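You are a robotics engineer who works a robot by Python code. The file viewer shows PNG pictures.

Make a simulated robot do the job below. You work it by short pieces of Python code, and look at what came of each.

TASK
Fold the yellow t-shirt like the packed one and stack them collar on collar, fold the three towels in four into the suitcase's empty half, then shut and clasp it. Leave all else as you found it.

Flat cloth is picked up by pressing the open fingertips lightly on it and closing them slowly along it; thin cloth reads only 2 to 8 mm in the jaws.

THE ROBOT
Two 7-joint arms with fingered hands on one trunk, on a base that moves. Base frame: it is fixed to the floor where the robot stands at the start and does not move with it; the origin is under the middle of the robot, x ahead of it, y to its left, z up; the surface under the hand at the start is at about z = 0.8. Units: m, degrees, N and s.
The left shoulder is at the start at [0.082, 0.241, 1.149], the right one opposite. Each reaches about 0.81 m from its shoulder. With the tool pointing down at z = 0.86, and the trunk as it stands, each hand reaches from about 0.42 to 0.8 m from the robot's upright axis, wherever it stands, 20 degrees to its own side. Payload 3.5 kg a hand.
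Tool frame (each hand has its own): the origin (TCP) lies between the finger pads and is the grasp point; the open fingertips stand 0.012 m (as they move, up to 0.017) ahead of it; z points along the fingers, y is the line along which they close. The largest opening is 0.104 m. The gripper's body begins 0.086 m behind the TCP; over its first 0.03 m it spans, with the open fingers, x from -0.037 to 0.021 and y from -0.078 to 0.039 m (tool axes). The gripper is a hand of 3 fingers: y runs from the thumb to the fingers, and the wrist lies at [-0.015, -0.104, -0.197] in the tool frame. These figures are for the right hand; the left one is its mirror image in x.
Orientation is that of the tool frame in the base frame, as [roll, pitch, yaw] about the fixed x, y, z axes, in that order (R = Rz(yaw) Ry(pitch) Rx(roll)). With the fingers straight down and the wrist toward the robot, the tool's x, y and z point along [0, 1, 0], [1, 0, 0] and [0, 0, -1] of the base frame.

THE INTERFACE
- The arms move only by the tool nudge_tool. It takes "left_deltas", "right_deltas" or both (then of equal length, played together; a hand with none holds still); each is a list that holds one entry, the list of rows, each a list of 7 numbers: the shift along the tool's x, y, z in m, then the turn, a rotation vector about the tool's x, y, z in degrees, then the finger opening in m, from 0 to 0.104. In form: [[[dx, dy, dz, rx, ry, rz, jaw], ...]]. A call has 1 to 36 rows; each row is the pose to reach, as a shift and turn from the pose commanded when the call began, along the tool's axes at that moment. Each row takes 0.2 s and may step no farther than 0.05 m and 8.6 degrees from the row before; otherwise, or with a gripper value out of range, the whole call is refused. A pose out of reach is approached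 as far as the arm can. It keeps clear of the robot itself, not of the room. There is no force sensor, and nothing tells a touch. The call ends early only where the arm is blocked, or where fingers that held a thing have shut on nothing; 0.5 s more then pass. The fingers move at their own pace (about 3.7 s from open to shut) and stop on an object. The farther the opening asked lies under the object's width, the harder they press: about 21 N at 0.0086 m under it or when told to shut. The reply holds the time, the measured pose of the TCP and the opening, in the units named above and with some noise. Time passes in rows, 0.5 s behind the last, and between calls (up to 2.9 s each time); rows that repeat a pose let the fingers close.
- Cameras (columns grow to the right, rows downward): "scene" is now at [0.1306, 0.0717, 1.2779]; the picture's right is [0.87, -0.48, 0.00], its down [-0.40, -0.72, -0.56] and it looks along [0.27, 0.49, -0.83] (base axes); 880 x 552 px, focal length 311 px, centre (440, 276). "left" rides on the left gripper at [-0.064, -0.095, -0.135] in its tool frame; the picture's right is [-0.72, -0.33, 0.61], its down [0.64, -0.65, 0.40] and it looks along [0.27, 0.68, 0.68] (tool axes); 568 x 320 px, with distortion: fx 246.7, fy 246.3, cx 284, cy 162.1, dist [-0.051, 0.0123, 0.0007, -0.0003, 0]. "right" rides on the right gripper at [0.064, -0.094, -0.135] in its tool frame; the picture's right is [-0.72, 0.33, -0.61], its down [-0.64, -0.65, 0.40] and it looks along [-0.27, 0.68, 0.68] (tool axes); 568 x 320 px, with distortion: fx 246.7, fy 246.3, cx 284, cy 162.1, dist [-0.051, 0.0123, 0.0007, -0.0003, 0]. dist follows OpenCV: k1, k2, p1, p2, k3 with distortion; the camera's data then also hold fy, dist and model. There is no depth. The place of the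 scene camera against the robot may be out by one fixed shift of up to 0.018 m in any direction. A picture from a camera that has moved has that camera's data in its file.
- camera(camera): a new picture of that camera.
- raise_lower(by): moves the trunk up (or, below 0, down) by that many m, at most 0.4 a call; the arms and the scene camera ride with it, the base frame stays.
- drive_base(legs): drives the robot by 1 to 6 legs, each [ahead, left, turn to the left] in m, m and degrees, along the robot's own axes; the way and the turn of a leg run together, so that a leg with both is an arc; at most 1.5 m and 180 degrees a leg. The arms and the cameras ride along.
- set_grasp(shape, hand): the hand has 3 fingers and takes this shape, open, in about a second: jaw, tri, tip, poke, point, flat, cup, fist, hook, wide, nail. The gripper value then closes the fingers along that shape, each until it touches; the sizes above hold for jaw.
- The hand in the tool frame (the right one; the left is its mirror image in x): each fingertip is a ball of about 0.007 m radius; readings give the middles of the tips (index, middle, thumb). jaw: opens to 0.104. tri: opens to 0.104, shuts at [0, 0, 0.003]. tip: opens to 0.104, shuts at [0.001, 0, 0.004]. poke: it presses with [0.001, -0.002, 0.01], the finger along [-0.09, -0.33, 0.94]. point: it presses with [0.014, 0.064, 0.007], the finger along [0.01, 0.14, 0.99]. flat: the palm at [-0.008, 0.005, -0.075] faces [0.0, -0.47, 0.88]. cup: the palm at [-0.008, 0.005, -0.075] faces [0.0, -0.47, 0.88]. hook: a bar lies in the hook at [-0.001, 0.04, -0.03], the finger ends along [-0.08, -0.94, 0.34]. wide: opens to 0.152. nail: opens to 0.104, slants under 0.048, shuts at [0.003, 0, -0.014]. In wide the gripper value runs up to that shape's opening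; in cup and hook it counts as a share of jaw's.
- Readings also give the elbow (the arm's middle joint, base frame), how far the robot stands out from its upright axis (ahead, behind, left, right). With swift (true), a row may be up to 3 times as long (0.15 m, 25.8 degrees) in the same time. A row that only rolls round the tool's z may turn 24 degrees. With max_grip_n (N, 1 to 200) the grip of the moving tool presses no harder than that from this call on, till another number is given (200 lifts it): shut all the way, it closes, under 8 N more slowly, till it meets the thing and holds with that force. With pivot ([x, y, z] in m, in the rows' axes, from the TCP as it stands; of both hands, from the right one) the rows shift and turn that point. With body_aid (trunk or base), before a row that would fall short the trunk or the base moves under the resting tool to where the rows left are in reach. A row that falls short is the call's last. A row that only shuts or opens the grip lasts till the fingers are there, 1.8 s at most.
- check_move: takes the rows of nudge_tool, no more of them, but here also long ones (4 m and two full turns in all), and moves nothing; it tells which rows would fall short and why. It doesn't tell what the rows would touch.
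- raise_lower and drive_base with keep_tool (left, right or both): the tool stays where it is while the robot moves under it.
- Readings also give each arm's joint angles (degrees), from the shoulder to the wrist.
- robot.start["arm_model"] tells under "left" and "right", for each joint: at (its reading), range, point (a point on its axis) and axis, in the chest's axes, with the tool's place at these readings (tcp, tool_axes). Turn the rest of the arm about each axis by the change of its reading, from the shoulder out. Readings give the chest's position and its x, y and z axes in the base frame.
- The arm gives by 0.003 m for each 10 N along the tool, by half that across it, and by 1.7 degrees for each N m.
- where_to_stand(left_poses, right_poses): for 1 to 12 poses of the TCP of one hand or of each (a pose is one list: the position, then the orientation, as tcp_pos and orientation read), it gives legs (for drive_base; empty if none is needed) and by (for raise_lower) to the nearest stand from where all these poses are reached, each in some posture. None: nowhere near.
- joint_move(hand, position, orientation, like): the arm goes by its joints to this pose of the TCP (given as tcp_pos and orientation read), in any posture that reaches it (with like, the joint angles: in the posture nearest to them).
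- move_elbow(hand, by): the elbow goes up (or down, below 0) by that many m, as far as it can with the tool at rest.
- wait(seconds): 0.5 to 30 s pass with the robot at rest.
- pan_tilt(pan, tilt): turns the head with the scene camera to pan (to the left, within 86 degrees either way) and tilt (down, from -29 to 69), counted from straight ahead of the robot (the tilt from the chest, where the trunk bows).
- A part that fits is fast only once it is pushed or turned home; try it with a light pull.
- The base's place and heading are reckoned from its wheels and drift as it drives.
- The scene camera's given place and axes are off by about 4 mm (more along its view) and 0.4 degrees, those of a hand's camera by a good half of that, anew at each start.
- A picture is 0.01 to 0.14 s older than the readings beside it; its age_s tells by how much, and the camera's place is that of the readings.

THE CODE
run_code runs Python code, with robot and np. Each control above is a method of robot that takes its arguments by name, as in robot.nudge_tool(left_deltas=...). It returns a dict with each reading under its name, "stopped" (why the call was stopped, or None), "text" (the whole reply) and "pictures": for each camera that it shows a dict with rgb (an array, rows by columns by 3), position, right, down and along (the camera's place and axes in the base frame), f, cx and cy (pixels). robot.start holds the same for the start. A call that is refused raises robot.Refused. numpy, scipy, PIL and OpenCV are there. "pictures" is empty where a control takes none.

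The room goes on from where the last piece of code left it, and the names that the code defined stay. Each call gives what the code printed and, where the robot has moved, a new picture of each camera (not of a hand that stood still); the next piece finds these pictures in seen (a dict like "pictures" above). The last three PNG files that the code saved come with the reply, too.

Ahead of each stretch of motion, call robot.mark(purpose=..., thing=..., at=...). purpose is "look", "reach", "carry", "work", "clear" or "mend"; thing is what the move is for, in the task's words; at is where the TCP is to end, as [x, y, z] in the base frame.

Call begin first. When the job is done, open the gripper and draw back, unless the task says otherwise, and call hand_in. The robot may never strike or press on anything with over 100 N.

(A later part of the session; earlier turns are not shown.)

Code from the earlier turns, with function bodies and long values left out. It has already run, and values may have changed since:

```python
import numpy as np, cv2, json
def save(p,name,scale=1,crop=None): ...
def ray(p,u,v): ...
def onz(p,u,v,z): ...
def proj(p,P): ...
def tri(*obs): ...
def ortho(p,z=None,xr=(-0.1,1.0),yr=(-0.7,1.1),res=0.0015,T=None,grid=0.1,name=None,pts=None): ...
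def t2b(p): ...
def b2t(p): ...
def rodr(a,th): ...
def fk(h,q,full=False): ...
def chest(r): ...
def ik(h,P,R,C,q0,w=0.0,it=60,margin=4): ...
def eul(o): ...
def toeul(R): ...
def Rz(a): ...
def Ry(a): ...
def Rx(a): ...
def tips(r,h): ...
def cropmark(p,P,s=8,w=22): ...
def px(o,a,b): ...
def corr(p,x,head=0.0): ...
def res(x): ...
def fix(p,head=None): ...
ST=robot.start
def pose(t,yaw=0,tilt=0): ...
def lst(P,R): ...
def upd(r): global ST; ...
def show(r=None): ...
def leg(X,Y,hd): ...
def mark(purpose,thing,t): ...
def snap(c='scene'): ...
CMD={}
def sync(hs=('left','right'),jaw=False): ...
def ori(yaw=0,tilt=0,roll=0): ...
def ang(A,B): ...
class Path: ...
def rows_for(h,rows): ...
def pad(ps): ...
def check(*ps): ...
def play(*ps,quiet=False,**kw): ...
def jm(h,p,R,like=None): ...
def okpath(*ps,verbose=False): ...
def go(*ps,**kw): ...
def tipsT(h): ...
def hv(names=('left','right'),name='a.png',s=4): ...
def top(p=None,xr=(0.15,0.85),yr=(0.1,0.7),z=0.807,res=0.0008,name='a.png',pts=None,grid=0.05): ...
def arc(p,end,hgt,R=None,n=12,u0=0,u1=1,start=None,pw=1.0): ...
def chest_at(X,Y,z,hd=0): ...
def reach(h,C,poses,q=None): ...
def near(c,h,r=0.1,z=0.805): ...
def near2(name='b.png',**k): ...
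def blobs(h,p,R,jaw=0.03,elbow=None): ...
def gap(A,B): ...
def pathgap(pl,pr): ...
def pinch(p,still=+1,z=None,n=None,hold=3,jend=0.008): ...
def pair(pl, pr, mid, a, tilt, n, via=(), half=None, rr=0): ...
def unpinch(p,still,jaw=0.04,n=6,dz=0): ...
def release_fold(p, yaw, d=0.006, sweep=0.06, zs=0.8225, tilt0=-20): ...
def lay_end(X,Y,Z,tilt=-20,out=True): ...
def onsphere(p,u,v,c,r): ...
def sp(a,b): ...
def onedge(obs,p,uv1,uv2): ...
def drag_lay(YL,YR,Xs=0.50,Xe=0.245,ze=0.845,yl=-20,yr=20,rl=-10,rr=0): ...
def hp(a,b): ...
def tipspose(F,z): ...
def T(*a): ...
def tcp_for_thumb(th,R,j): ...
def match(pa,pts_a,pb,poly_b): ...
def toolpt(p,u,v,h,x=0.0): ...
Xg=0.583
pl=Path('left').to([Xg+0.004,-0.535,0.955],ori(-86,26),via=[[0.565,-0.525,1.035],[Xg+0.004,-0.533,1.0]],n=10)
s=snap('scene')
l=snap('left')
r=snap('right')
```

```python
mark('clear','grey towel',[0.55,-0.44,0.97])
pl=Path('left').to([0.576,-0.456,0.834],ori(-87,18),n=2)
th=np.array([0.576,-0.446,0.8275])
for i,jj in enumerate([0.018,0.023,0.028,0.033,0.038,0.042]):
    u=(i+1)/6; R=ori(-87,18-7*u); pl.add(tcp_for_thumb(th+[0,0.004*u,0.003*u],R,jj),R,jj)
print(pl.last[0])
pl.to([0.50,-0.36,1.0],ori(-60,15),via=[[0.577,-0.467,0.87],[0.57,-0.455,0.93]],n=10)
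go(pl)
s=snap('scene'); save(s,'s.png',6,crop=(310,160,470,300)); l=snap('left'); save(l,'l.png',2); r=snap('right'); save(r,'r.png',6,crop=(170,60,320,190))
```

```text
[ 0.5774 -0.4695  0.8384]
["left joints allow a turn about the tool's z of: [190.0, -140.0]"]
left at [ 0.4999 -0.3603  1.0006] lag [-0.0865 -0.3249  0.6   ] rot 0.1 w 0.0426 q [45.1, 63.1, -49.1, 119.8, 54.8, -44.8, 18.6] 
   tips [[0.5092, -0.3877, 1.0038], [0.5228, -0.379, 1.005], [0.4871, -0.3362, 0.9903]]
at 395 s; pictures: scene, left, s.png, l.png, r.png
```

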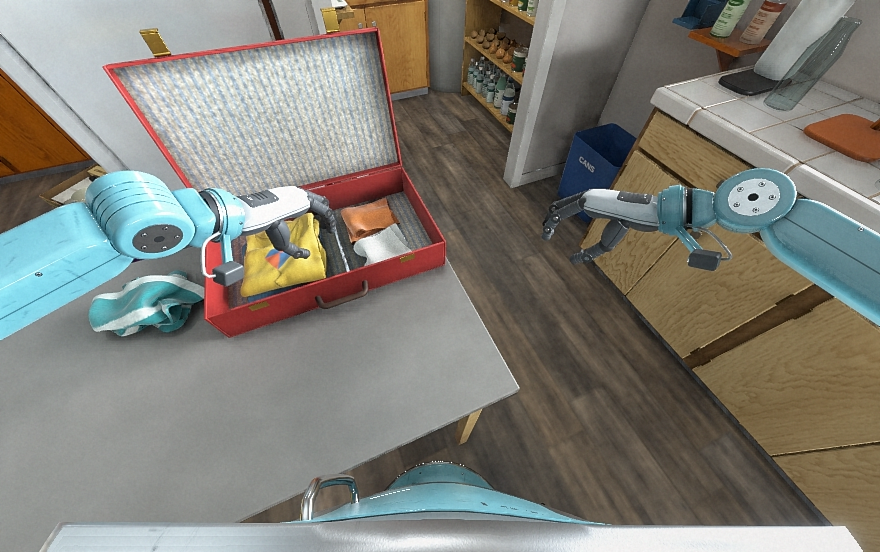

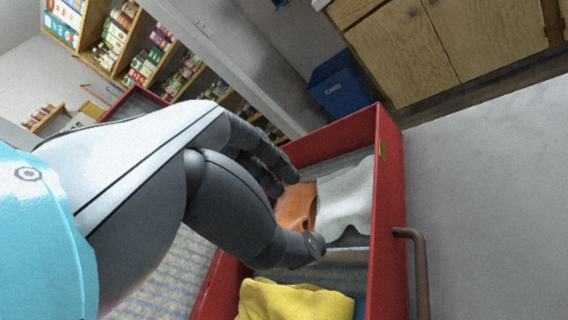

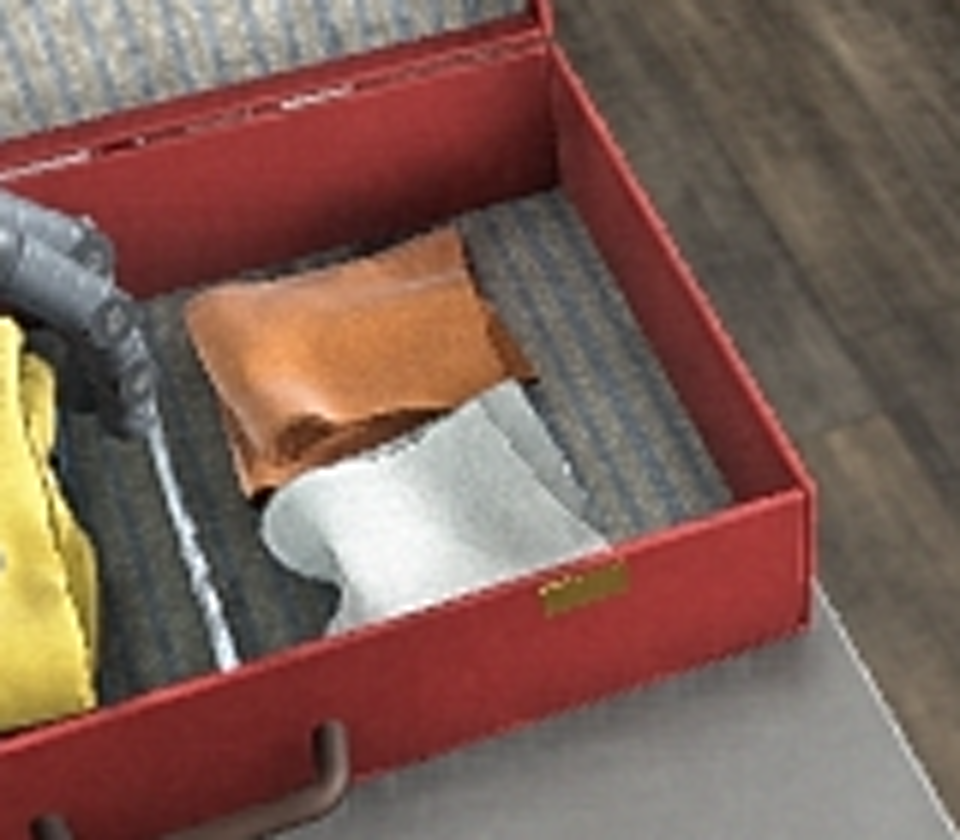

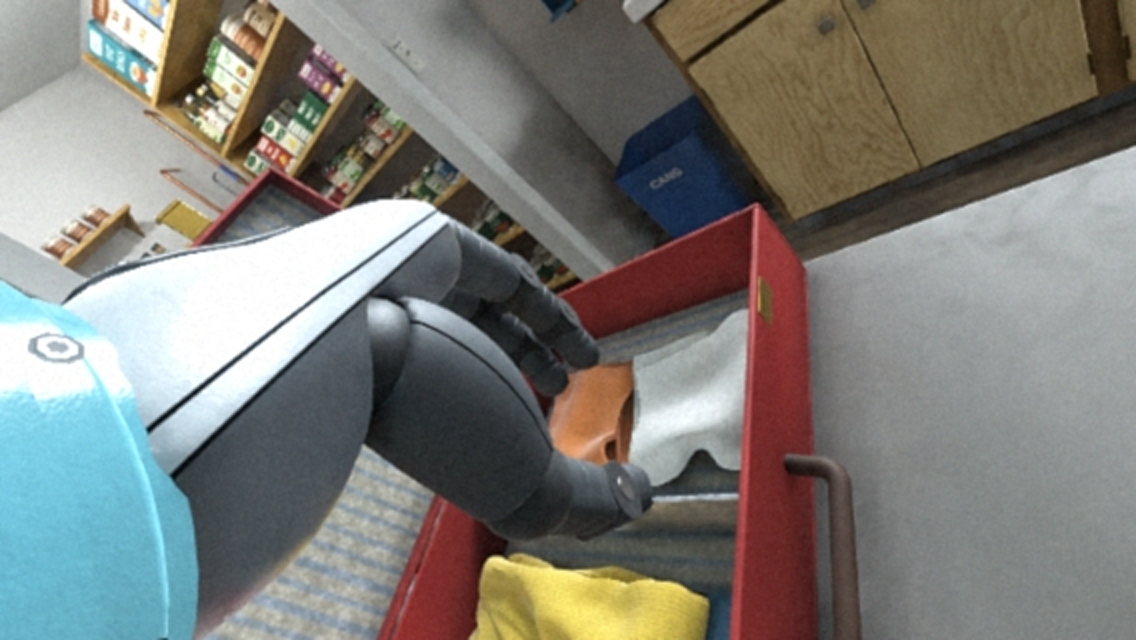

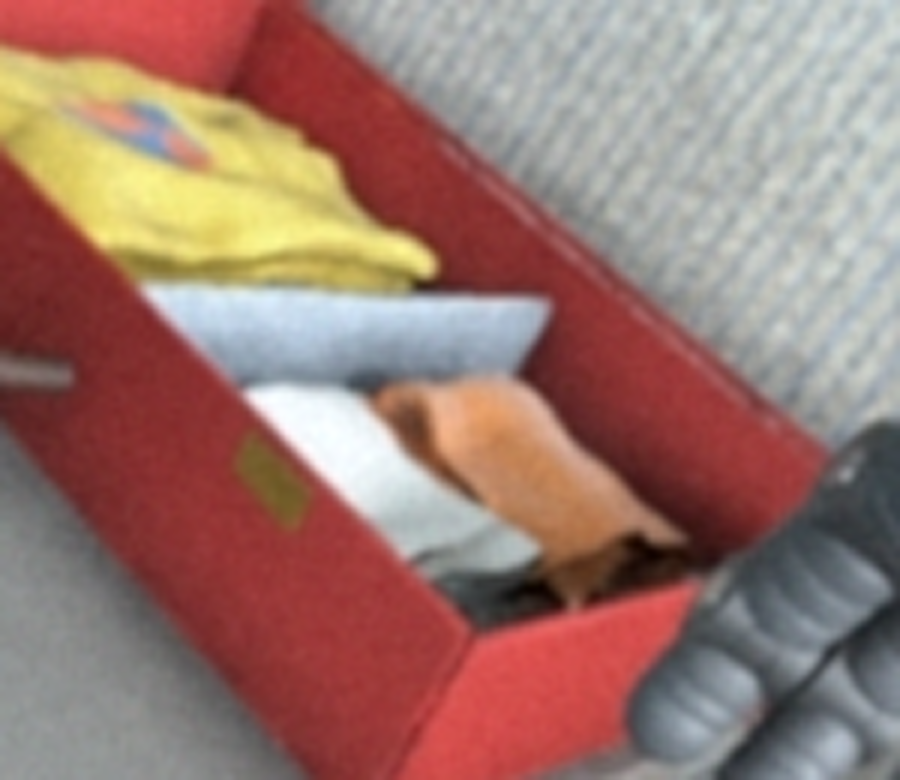

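```python
top(s,xr=(0.48,0.82),yr=(-0.63,-0.34),z=0.83,res=0.0005,grid=0.02,name='b.png')
top(l,xr=(0.48,0.82),yr=(-0.63,-0.34),z=0.83,res=0.0005,grid=0.02,name='c.png')
save(s,'s.png',7,crop=(75,255,225,355))
```

```text
at 395 s; pictures: b.png, c.png, s.png
```

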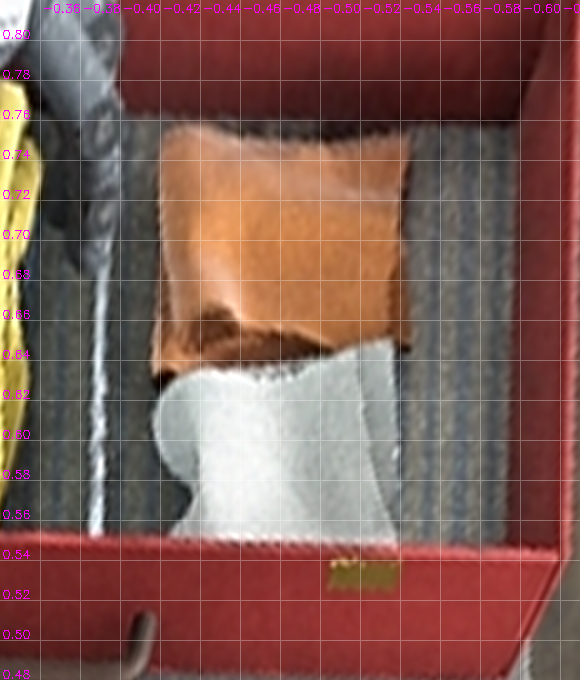

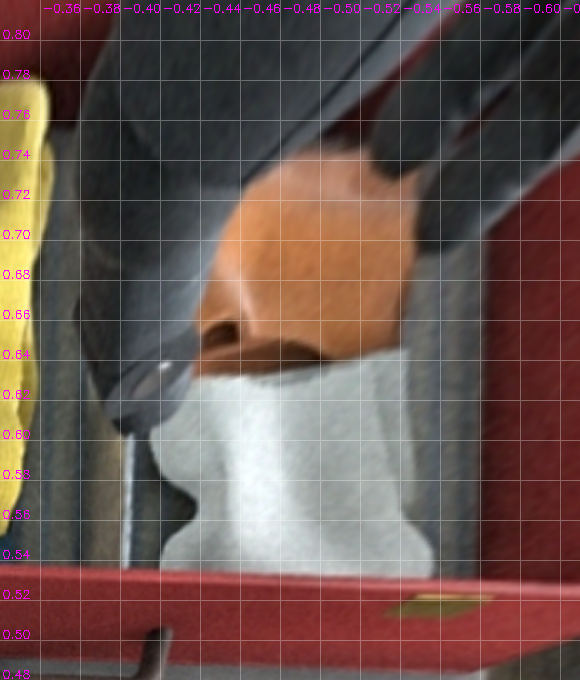

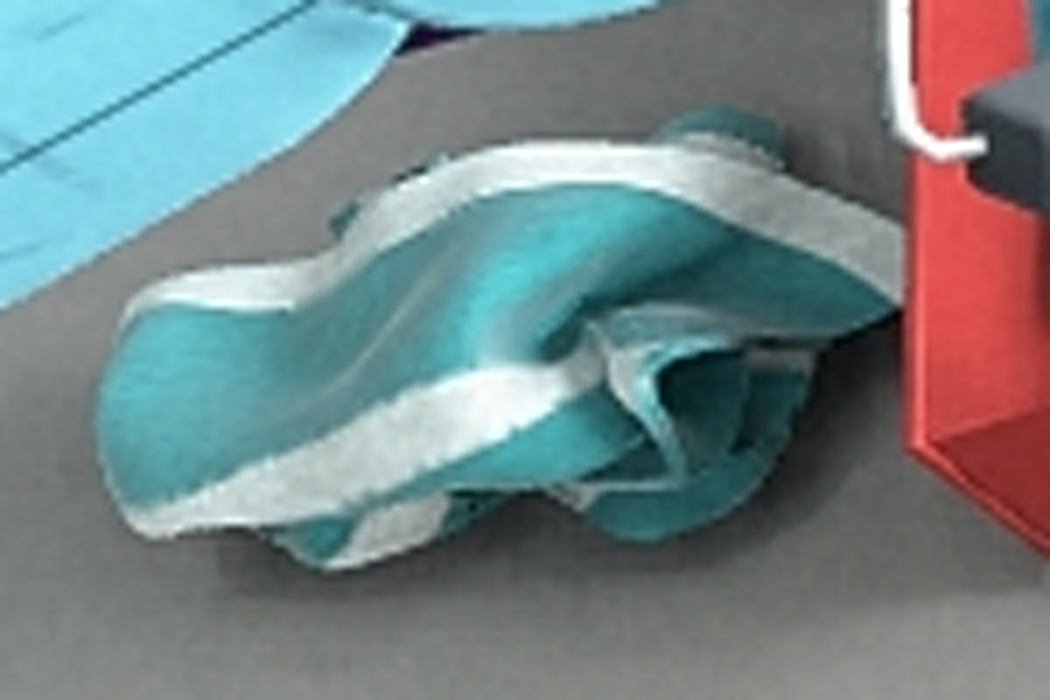

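```python
mark('reach','teal towel',[0.48,0.2,1.0])
r=robot.drive_base(legs=[leg(-0.015,-0.01,0)]); upd(r); show(); sync()
s=snap('scene'); l=snap('left'); r=snap('right')
save(s,'s.png',7,crop=(370,190,520,290)); save(l,'l.png',2); save(r,'r.png',2)
```

```text
left t [0.4699 0.1963 1.0003] o [165.1, -0.1, 78.1] w 0.0426 q [45.2, 63.0, -49.1, 119.7, 55.0, -44.9, 18.4]
right t [ 0.4613 -0.2134  1.0008] o [159.4, -13.8, 168.1] w 0.0453 q [45.7, 60.2, -47.3, 102.1, 106.6, -44.5, -30.9]
t= 397.6 base [-0.0176 -0.0157] 23.3 chest [ 0.0133 -0.0156  1.2582] pitch 5.1 [-0.352, 0.402] [0.54, 0.24, 0.57, 0.57]
at 398 s; pictures: scene, right, left, s.png, l.png, r.png
```

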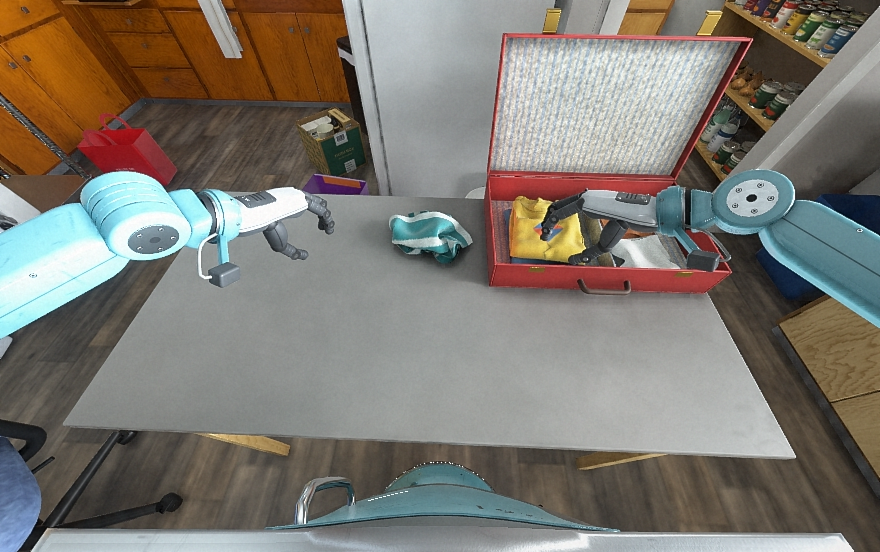

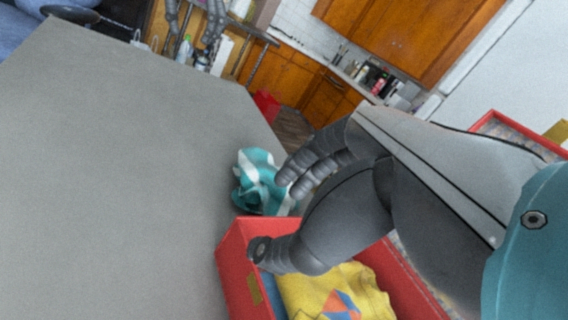

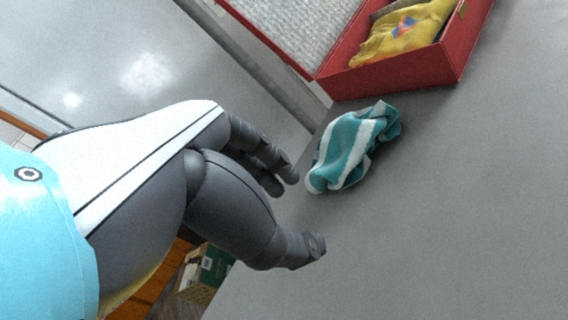

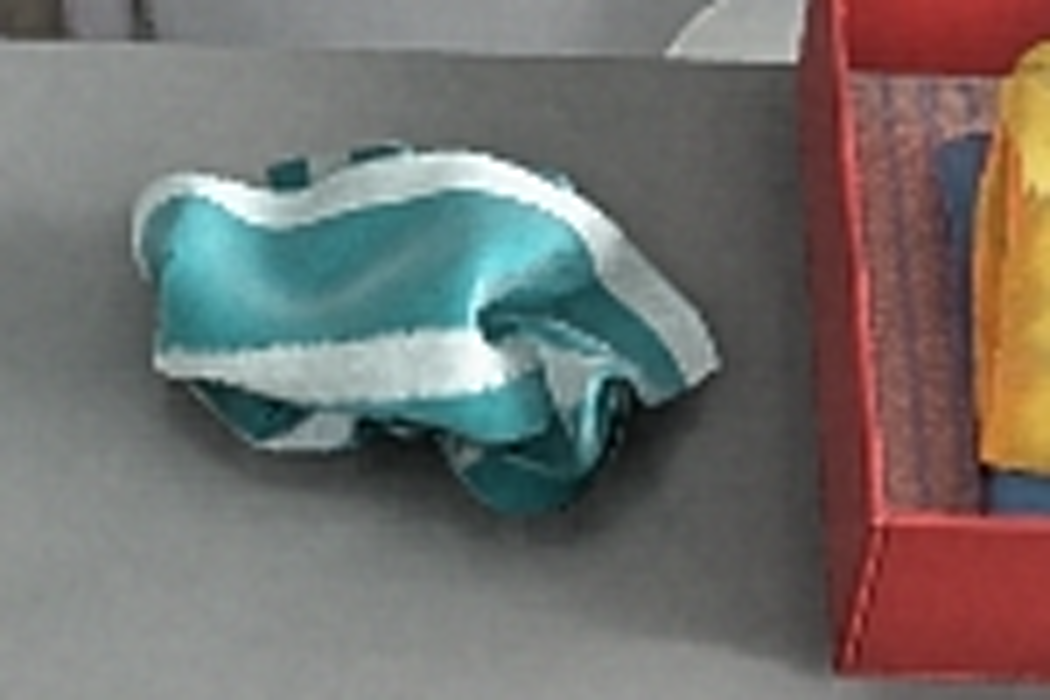

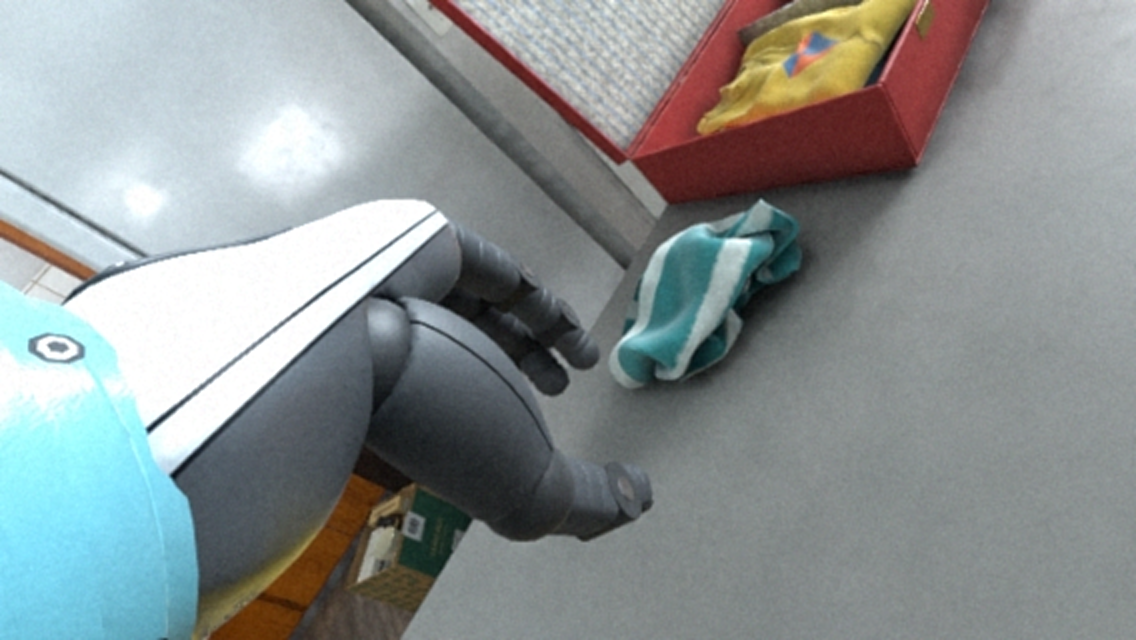

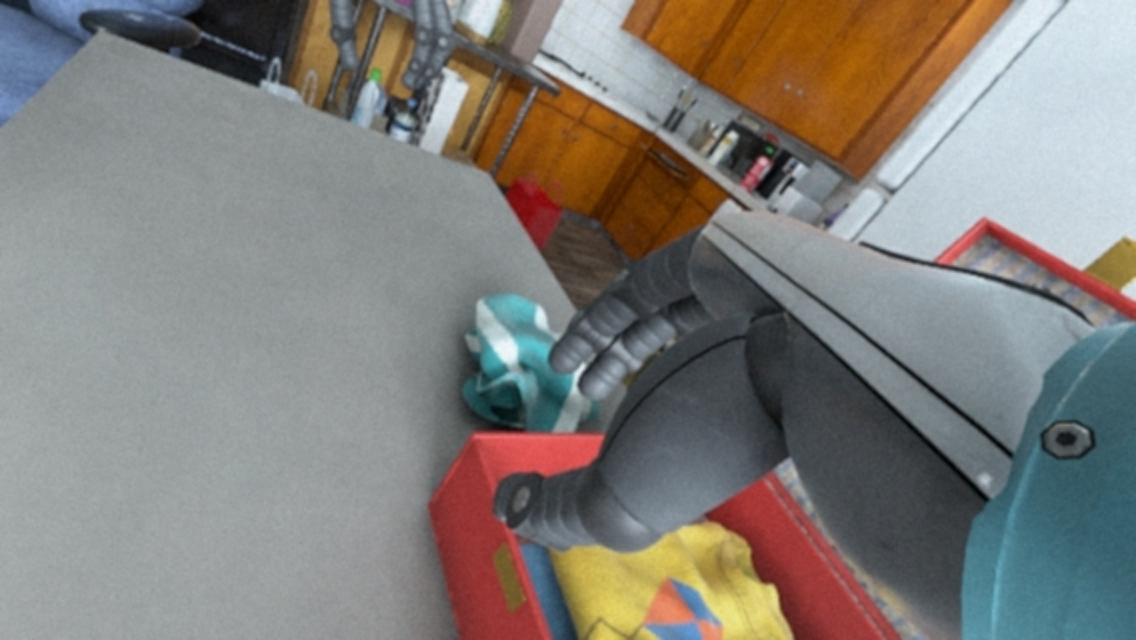

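```python
print('corner',T((s,472.8,242.5),(l,381,100)))
save(l,'l.png',8,crop=(295,85,415,205)); save(r,'r.png',8,crop=(220,135,310,225))
print('suitcase FL bottom',T((s,489.5,286),(l,459,83),(r,215.5,253)))
top(s,xr=(0.53,0.78),yr=(-0.14,0.16),z=0.83,res=0.0003,grid=0.02,name='b.png')
```

```text
corner (array([ 0.6222, -0.0908,  0.8254]), ([0.0020449192561803244, 0.002044919256180091],))
suitcase FL bottom (array([ 0.5115, -0.1273,  0.802 ]), ([0.003078100113117198, 0.003391253807130313, 0.005119658840326471],))
at 398 s; pictures: l.png, r.png, b.png
```

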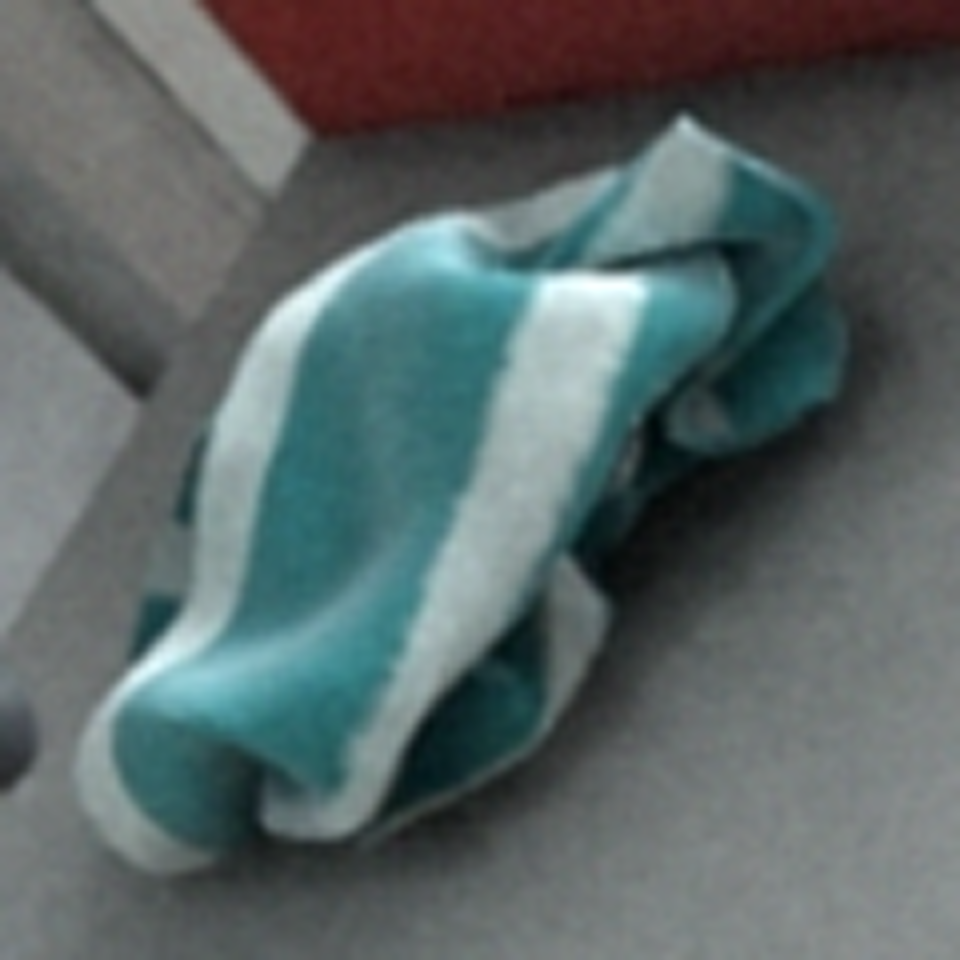

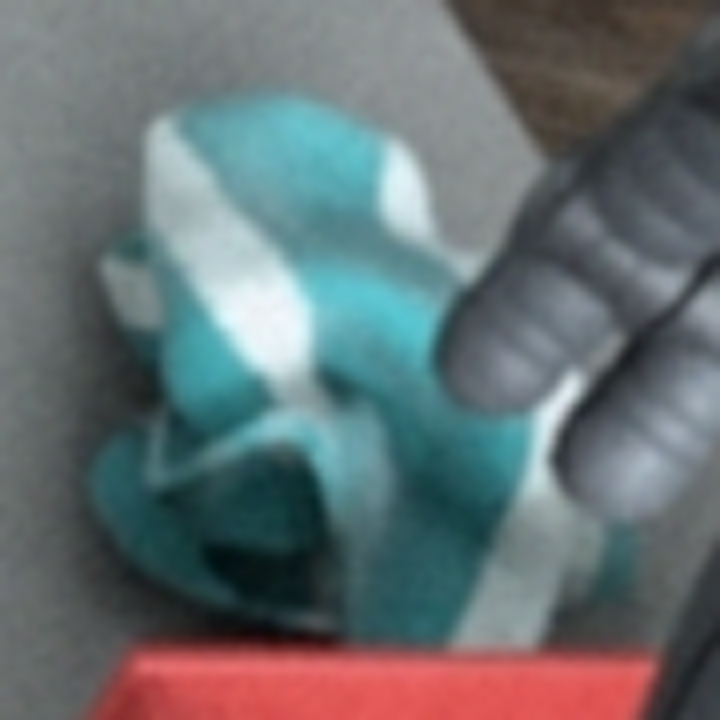

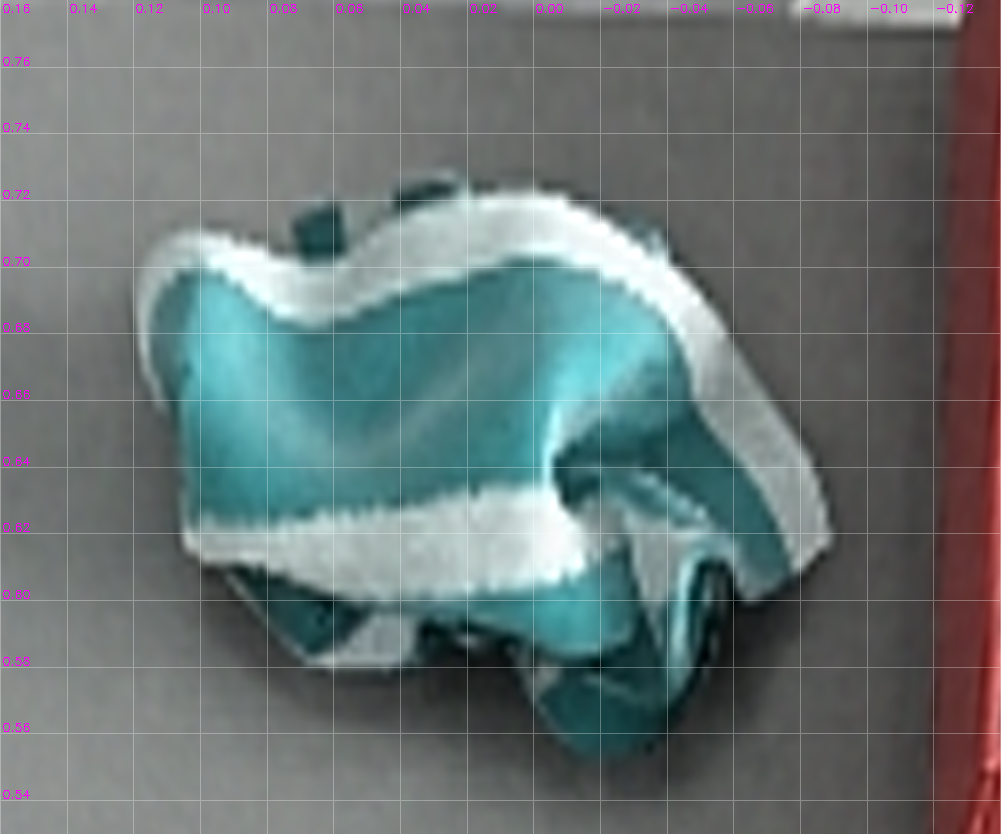

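```python
print('apex',T((l,380.7,99.5),(r,257.5,187)),T((s,457.9,244.3),(r,257.5,187)),T((s,457.9,244.3),(l,380.7,99.5)))
print('near foot',T((l,399.5,112),(r,239.5,195.5)))
P=t2b(T((l,380.7,99.5),(r,257.5,187))[0]); print(proj(s,P))
print('mid white right end',T((l,369,119.5),(r,256,181),(s,440,241)))
print('corner on table',b2t(onz(s,472.8,242.5,0.806)),b2t(onz(s,472.8,242.5,0.815)))
```

```text
apex (array([ 0.5873, -0.0512,  0.8649]), ([0.0018294132517887047, 0.0018294132517886416],)) (array([ 0.5843, -0.0523,  0.865 ]), ([0.003969935743405508, 0.003969935743405553],)) (array([ 0.5846, -0.0518,  0.8619]), ([0.0022338997521418884, 0.002233899752141789],))
near foot (array([ 0.5666, -0.0461,  0.8367]), ([0.002757403400352746, 0.002757403400352836],))
[457.5097 241.5086]
mid white right end (array([ 0.6036, -0.0172,  0.8509]), ([0.0036377883834461653, 0.004152247785469265, 0.0059231008422215466],))
corner on table [ 0.6366 -0.0935  0.806 ] [ 0.6287 -0.0923  0.815 ]
at 398 s; pictures: none, as the robot has not moved
```

```python
g=np.array([0.591,-0.047,0.846]); Rg=ori(-22,0)
mark('reach','teal towel',g)
pl=Path('left').to(g,Rg,0.046,via=[[0.56,0.02,0.955],[0.589,-0.044,0.89]],n=14)
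for jj in (0.038,0.03,0.022,0.014,0,0): pl.add(g,Rg,jj)
pl.hold(2)
print(pathgap(pl,Path('right').hold(22))); go(pl)
s=snap('scene'); l=snap('left'); r=snap('right')
save(s,'s.png',7,crop=(370,190,520,290)); save(l,'l.png',2); save(r,'r.png',6,crop=(190,110,330,240))
```

```text
(0.081, 13)
["left joints allow a turn about the tool's z of: [20.0, -40.0]"]
left at [ 0.5907 -0.0468  0.8463] lag [-0.3023  0.1946  0.3   ] rot 0.1 w 0.0086 q [61.9, -3.0, -68.1, 45.3, 32.6, -48.3, 30.9] 
   tips [[0.5992, -0.0567, 0.8425], [0.6036, -0.0407, 0.8437], [0.5851, -0.0457, 0.8452]]
at 403 s; pictures: scene, left, s.png, l.png, r.png
```

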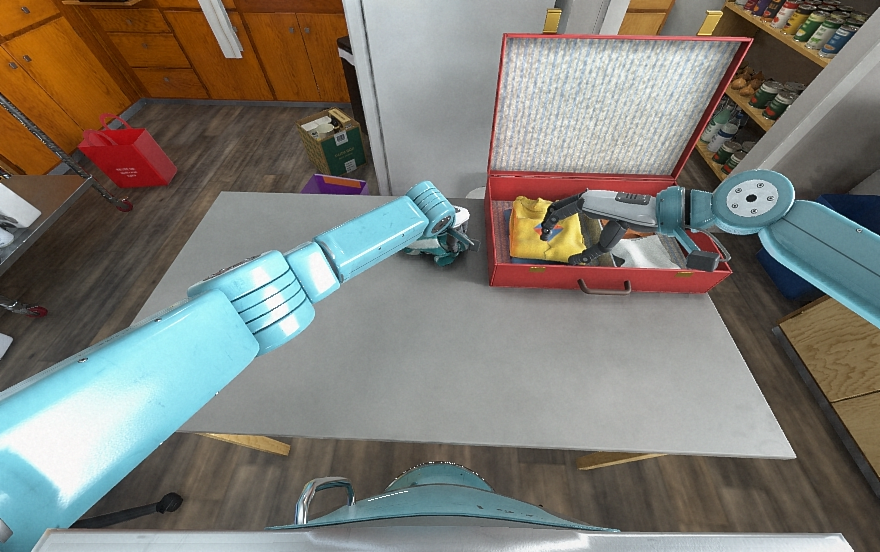

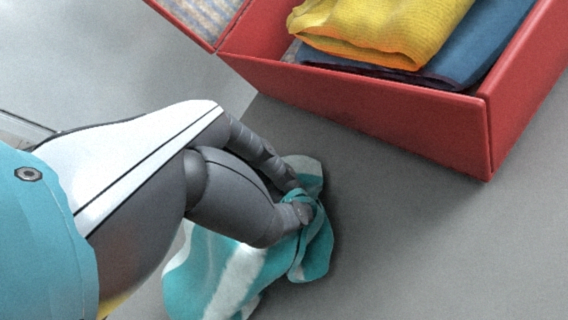

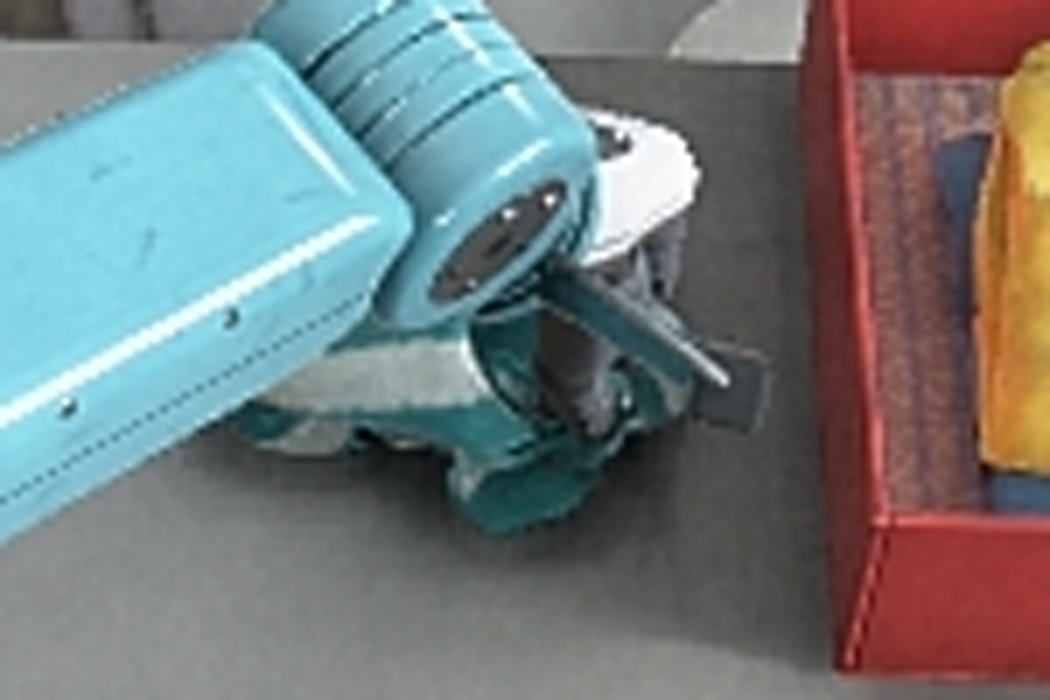

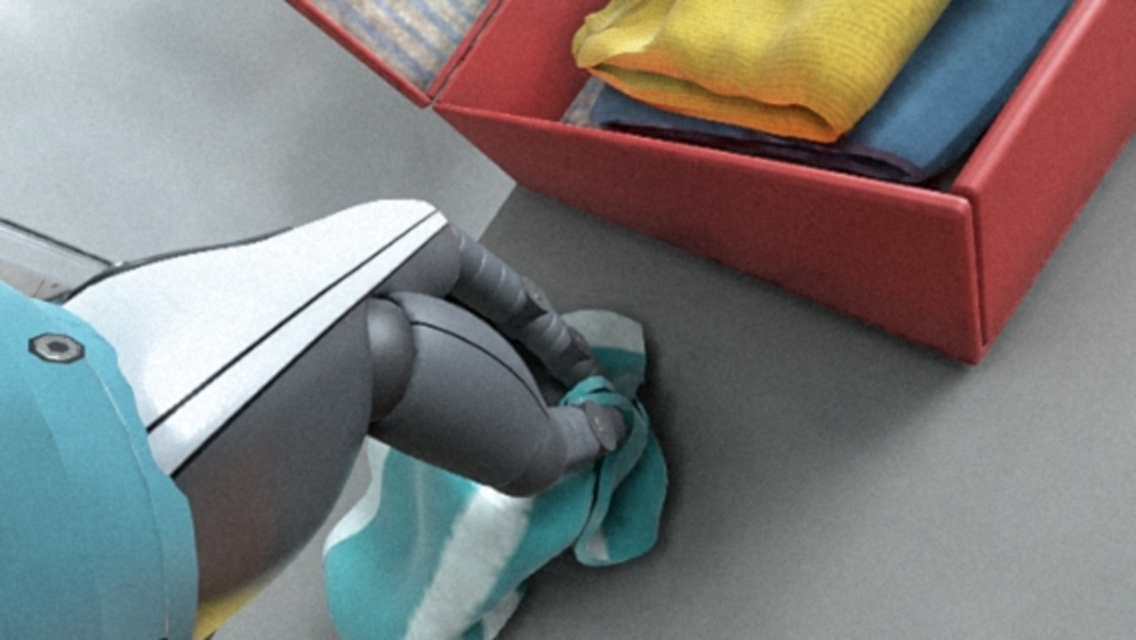

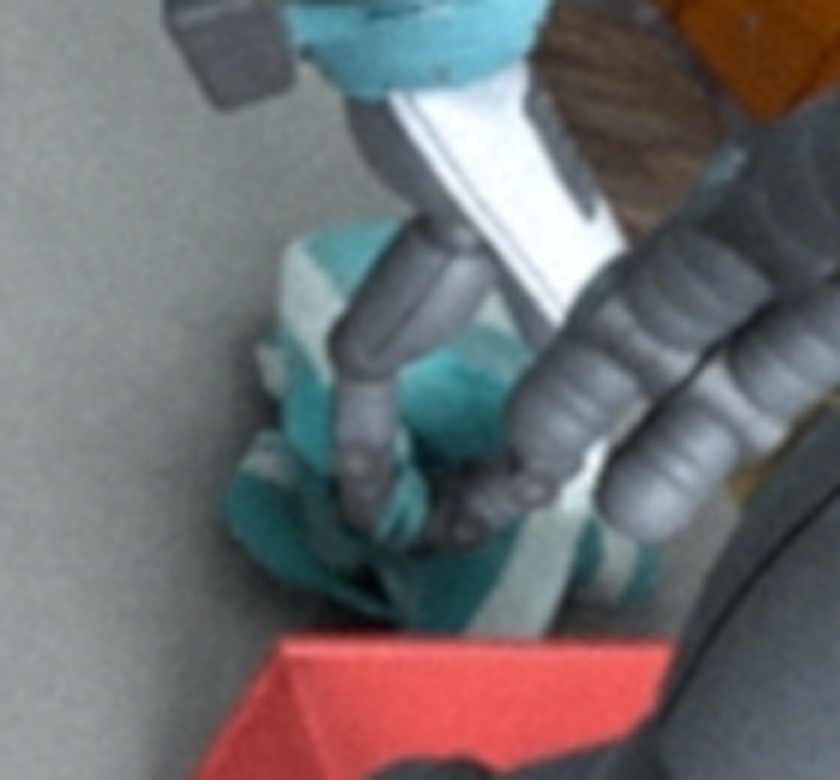

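```python
l_side=l; s_side=s
mark('carry','teal towel',[0.47,0.08,1.15])
pl=Path('left').to([0.47,0.09,1.15],ori(-45,30),via=[[0.585,-0.035,0.91],[0.54,0.02,1.04]],n=15)
pr=Path('right').to([0.47,-0.17,1.0],ori(10,0,65),n=15)
print(pathgap(pl,pr)); go(pl,pr)
s=snap('scene'); l=snap('left'); r=snap('right')
save(s,'s.png',4,crop=(280,110,500,340)); save(l,'l.png',2); save(r,'r.png',2)
```

```text
(0.084, 0)
["left joints allow a turn about the tool's z of: [200.0, -130.0]", "right joints allow a turn about the tool's z of: [160.0, -90.0]"]
left at [0.4699 0.0897 1.15  ] lag [-0.1161 -0.2575 -0.    ] rot 0.1 w 0.0061 q [62.6, 53.6, -48.5, 126.2, 58.8, -48.9, 24.0] 
   tips [[0.4723, 0.0752, 1.1519], [0.4863, 0.0909, 1.1521], [0.465, 0.09, 1.1467]]
right at [ 0.4691 -0.1696  1.0003] lag [-0.9435  0.3711  0.3   ] rot 0.2 w 0.0453 q [38.2, 56.1, -48.5, 97.7, 120.7, -31.1, 7.9] 
   tips [[0.4964, -0.1587, 1.0038], [0.4987, -0.1654, 0.9885], [0.439, -0.1722, 0.999]]
at 408 s; pictures: scene, right, left, s.png, l.png, r.png
```

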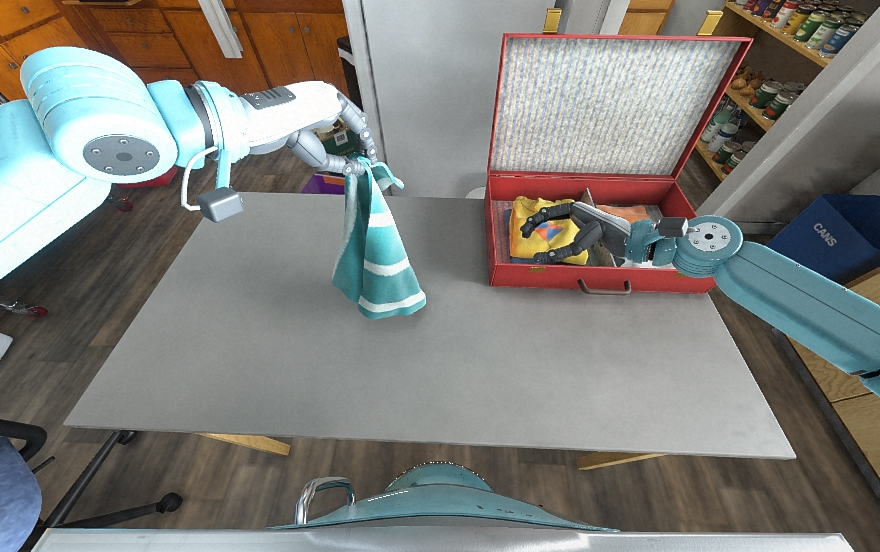

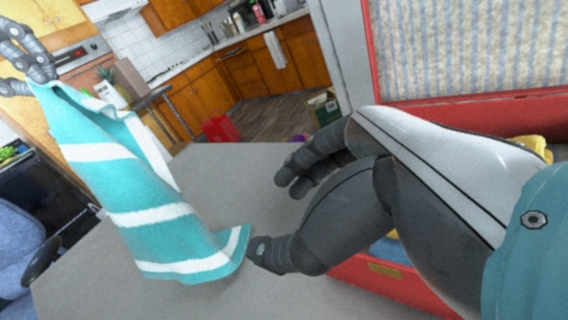

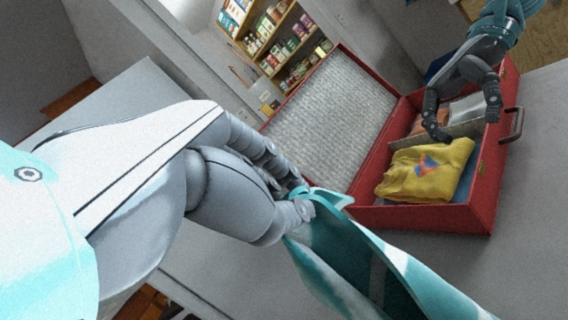

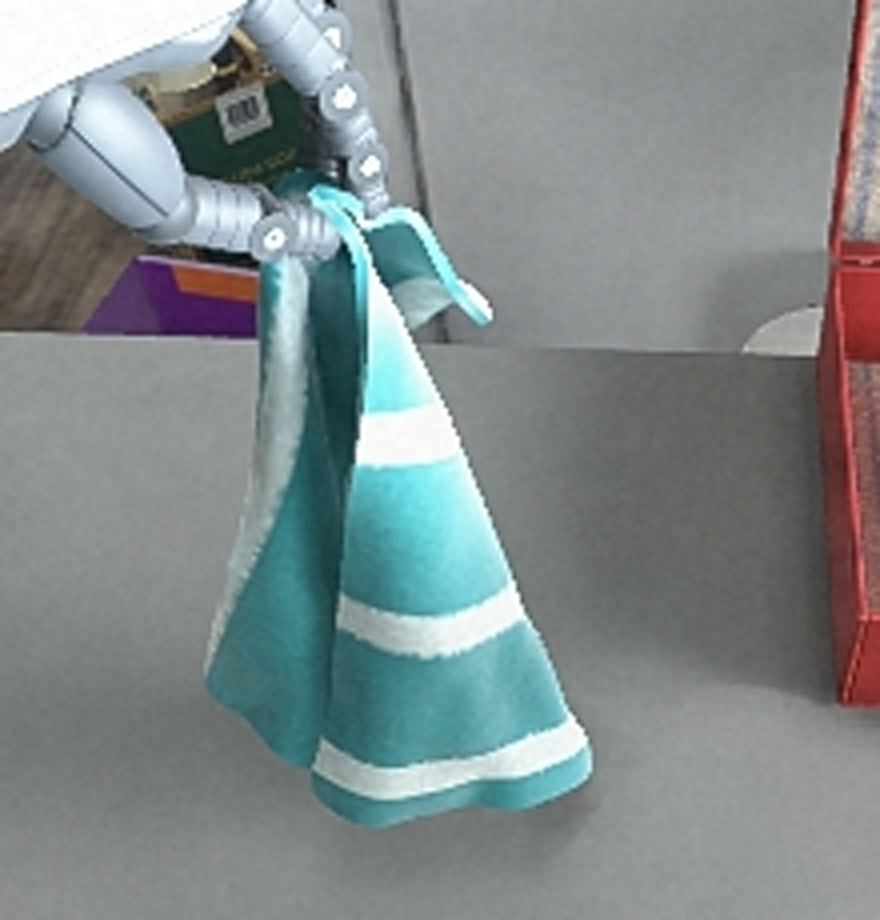

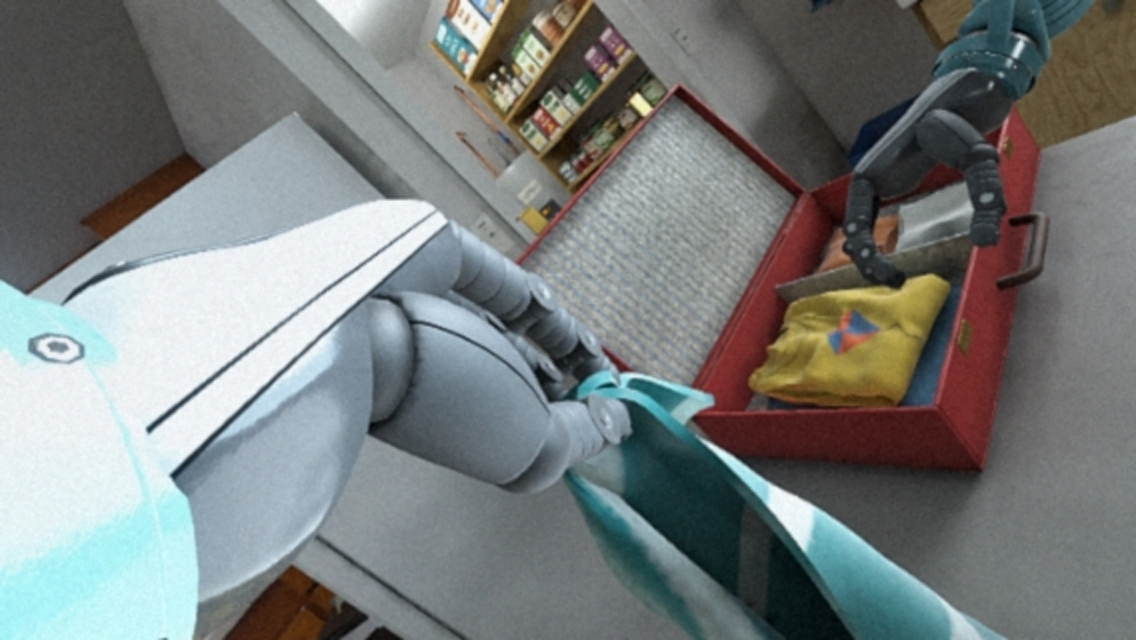

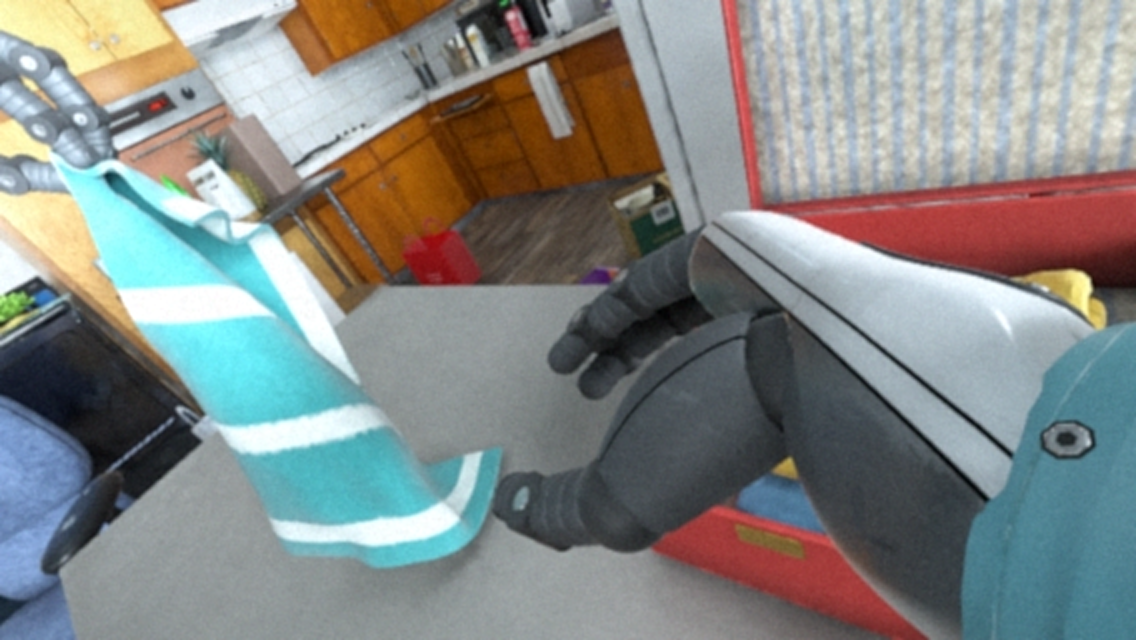

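```python
print('bend',T((s,401.5,190),(r,115,120)),T((l,356,201),(r,115,120)))
print('corner',T((s,400,182),(r,134,111)),T((l,356,199),(r,134,111)))
print('top bend',T((s,383,163),(r,60,84)))
save(r,'r.png',5,crop=(0,40,220,220)); save(l,'l.png',8,crop=(270,160,380,250)); save(s,'s.png',10,crop=(335,135,425,225))
```

```text
bend (array([0.4975, 0.0469, 1.0809]), ([0.0013098285307034541, 0.0013098285307035925],)) (array([0.4926, 0.0294, 1.0841]), ([0.002762544779251312, 0.0027625447792513596],))
corner (array([0.5232, 0.0517, 1.0766]), ([0.00055381303926529, 0.0005538130392655559],)) (array([0.5085, 0.0178, 1.0787]), ([0.0017197221871173135, 0.0017197221871174762],))
top bend (array([0.4841, 0.0652, 1.1376]), ([0.0009297916586480845, 0.0009297916586479987],))
at 408 s; pictures: r.png, l.png, s.png
```

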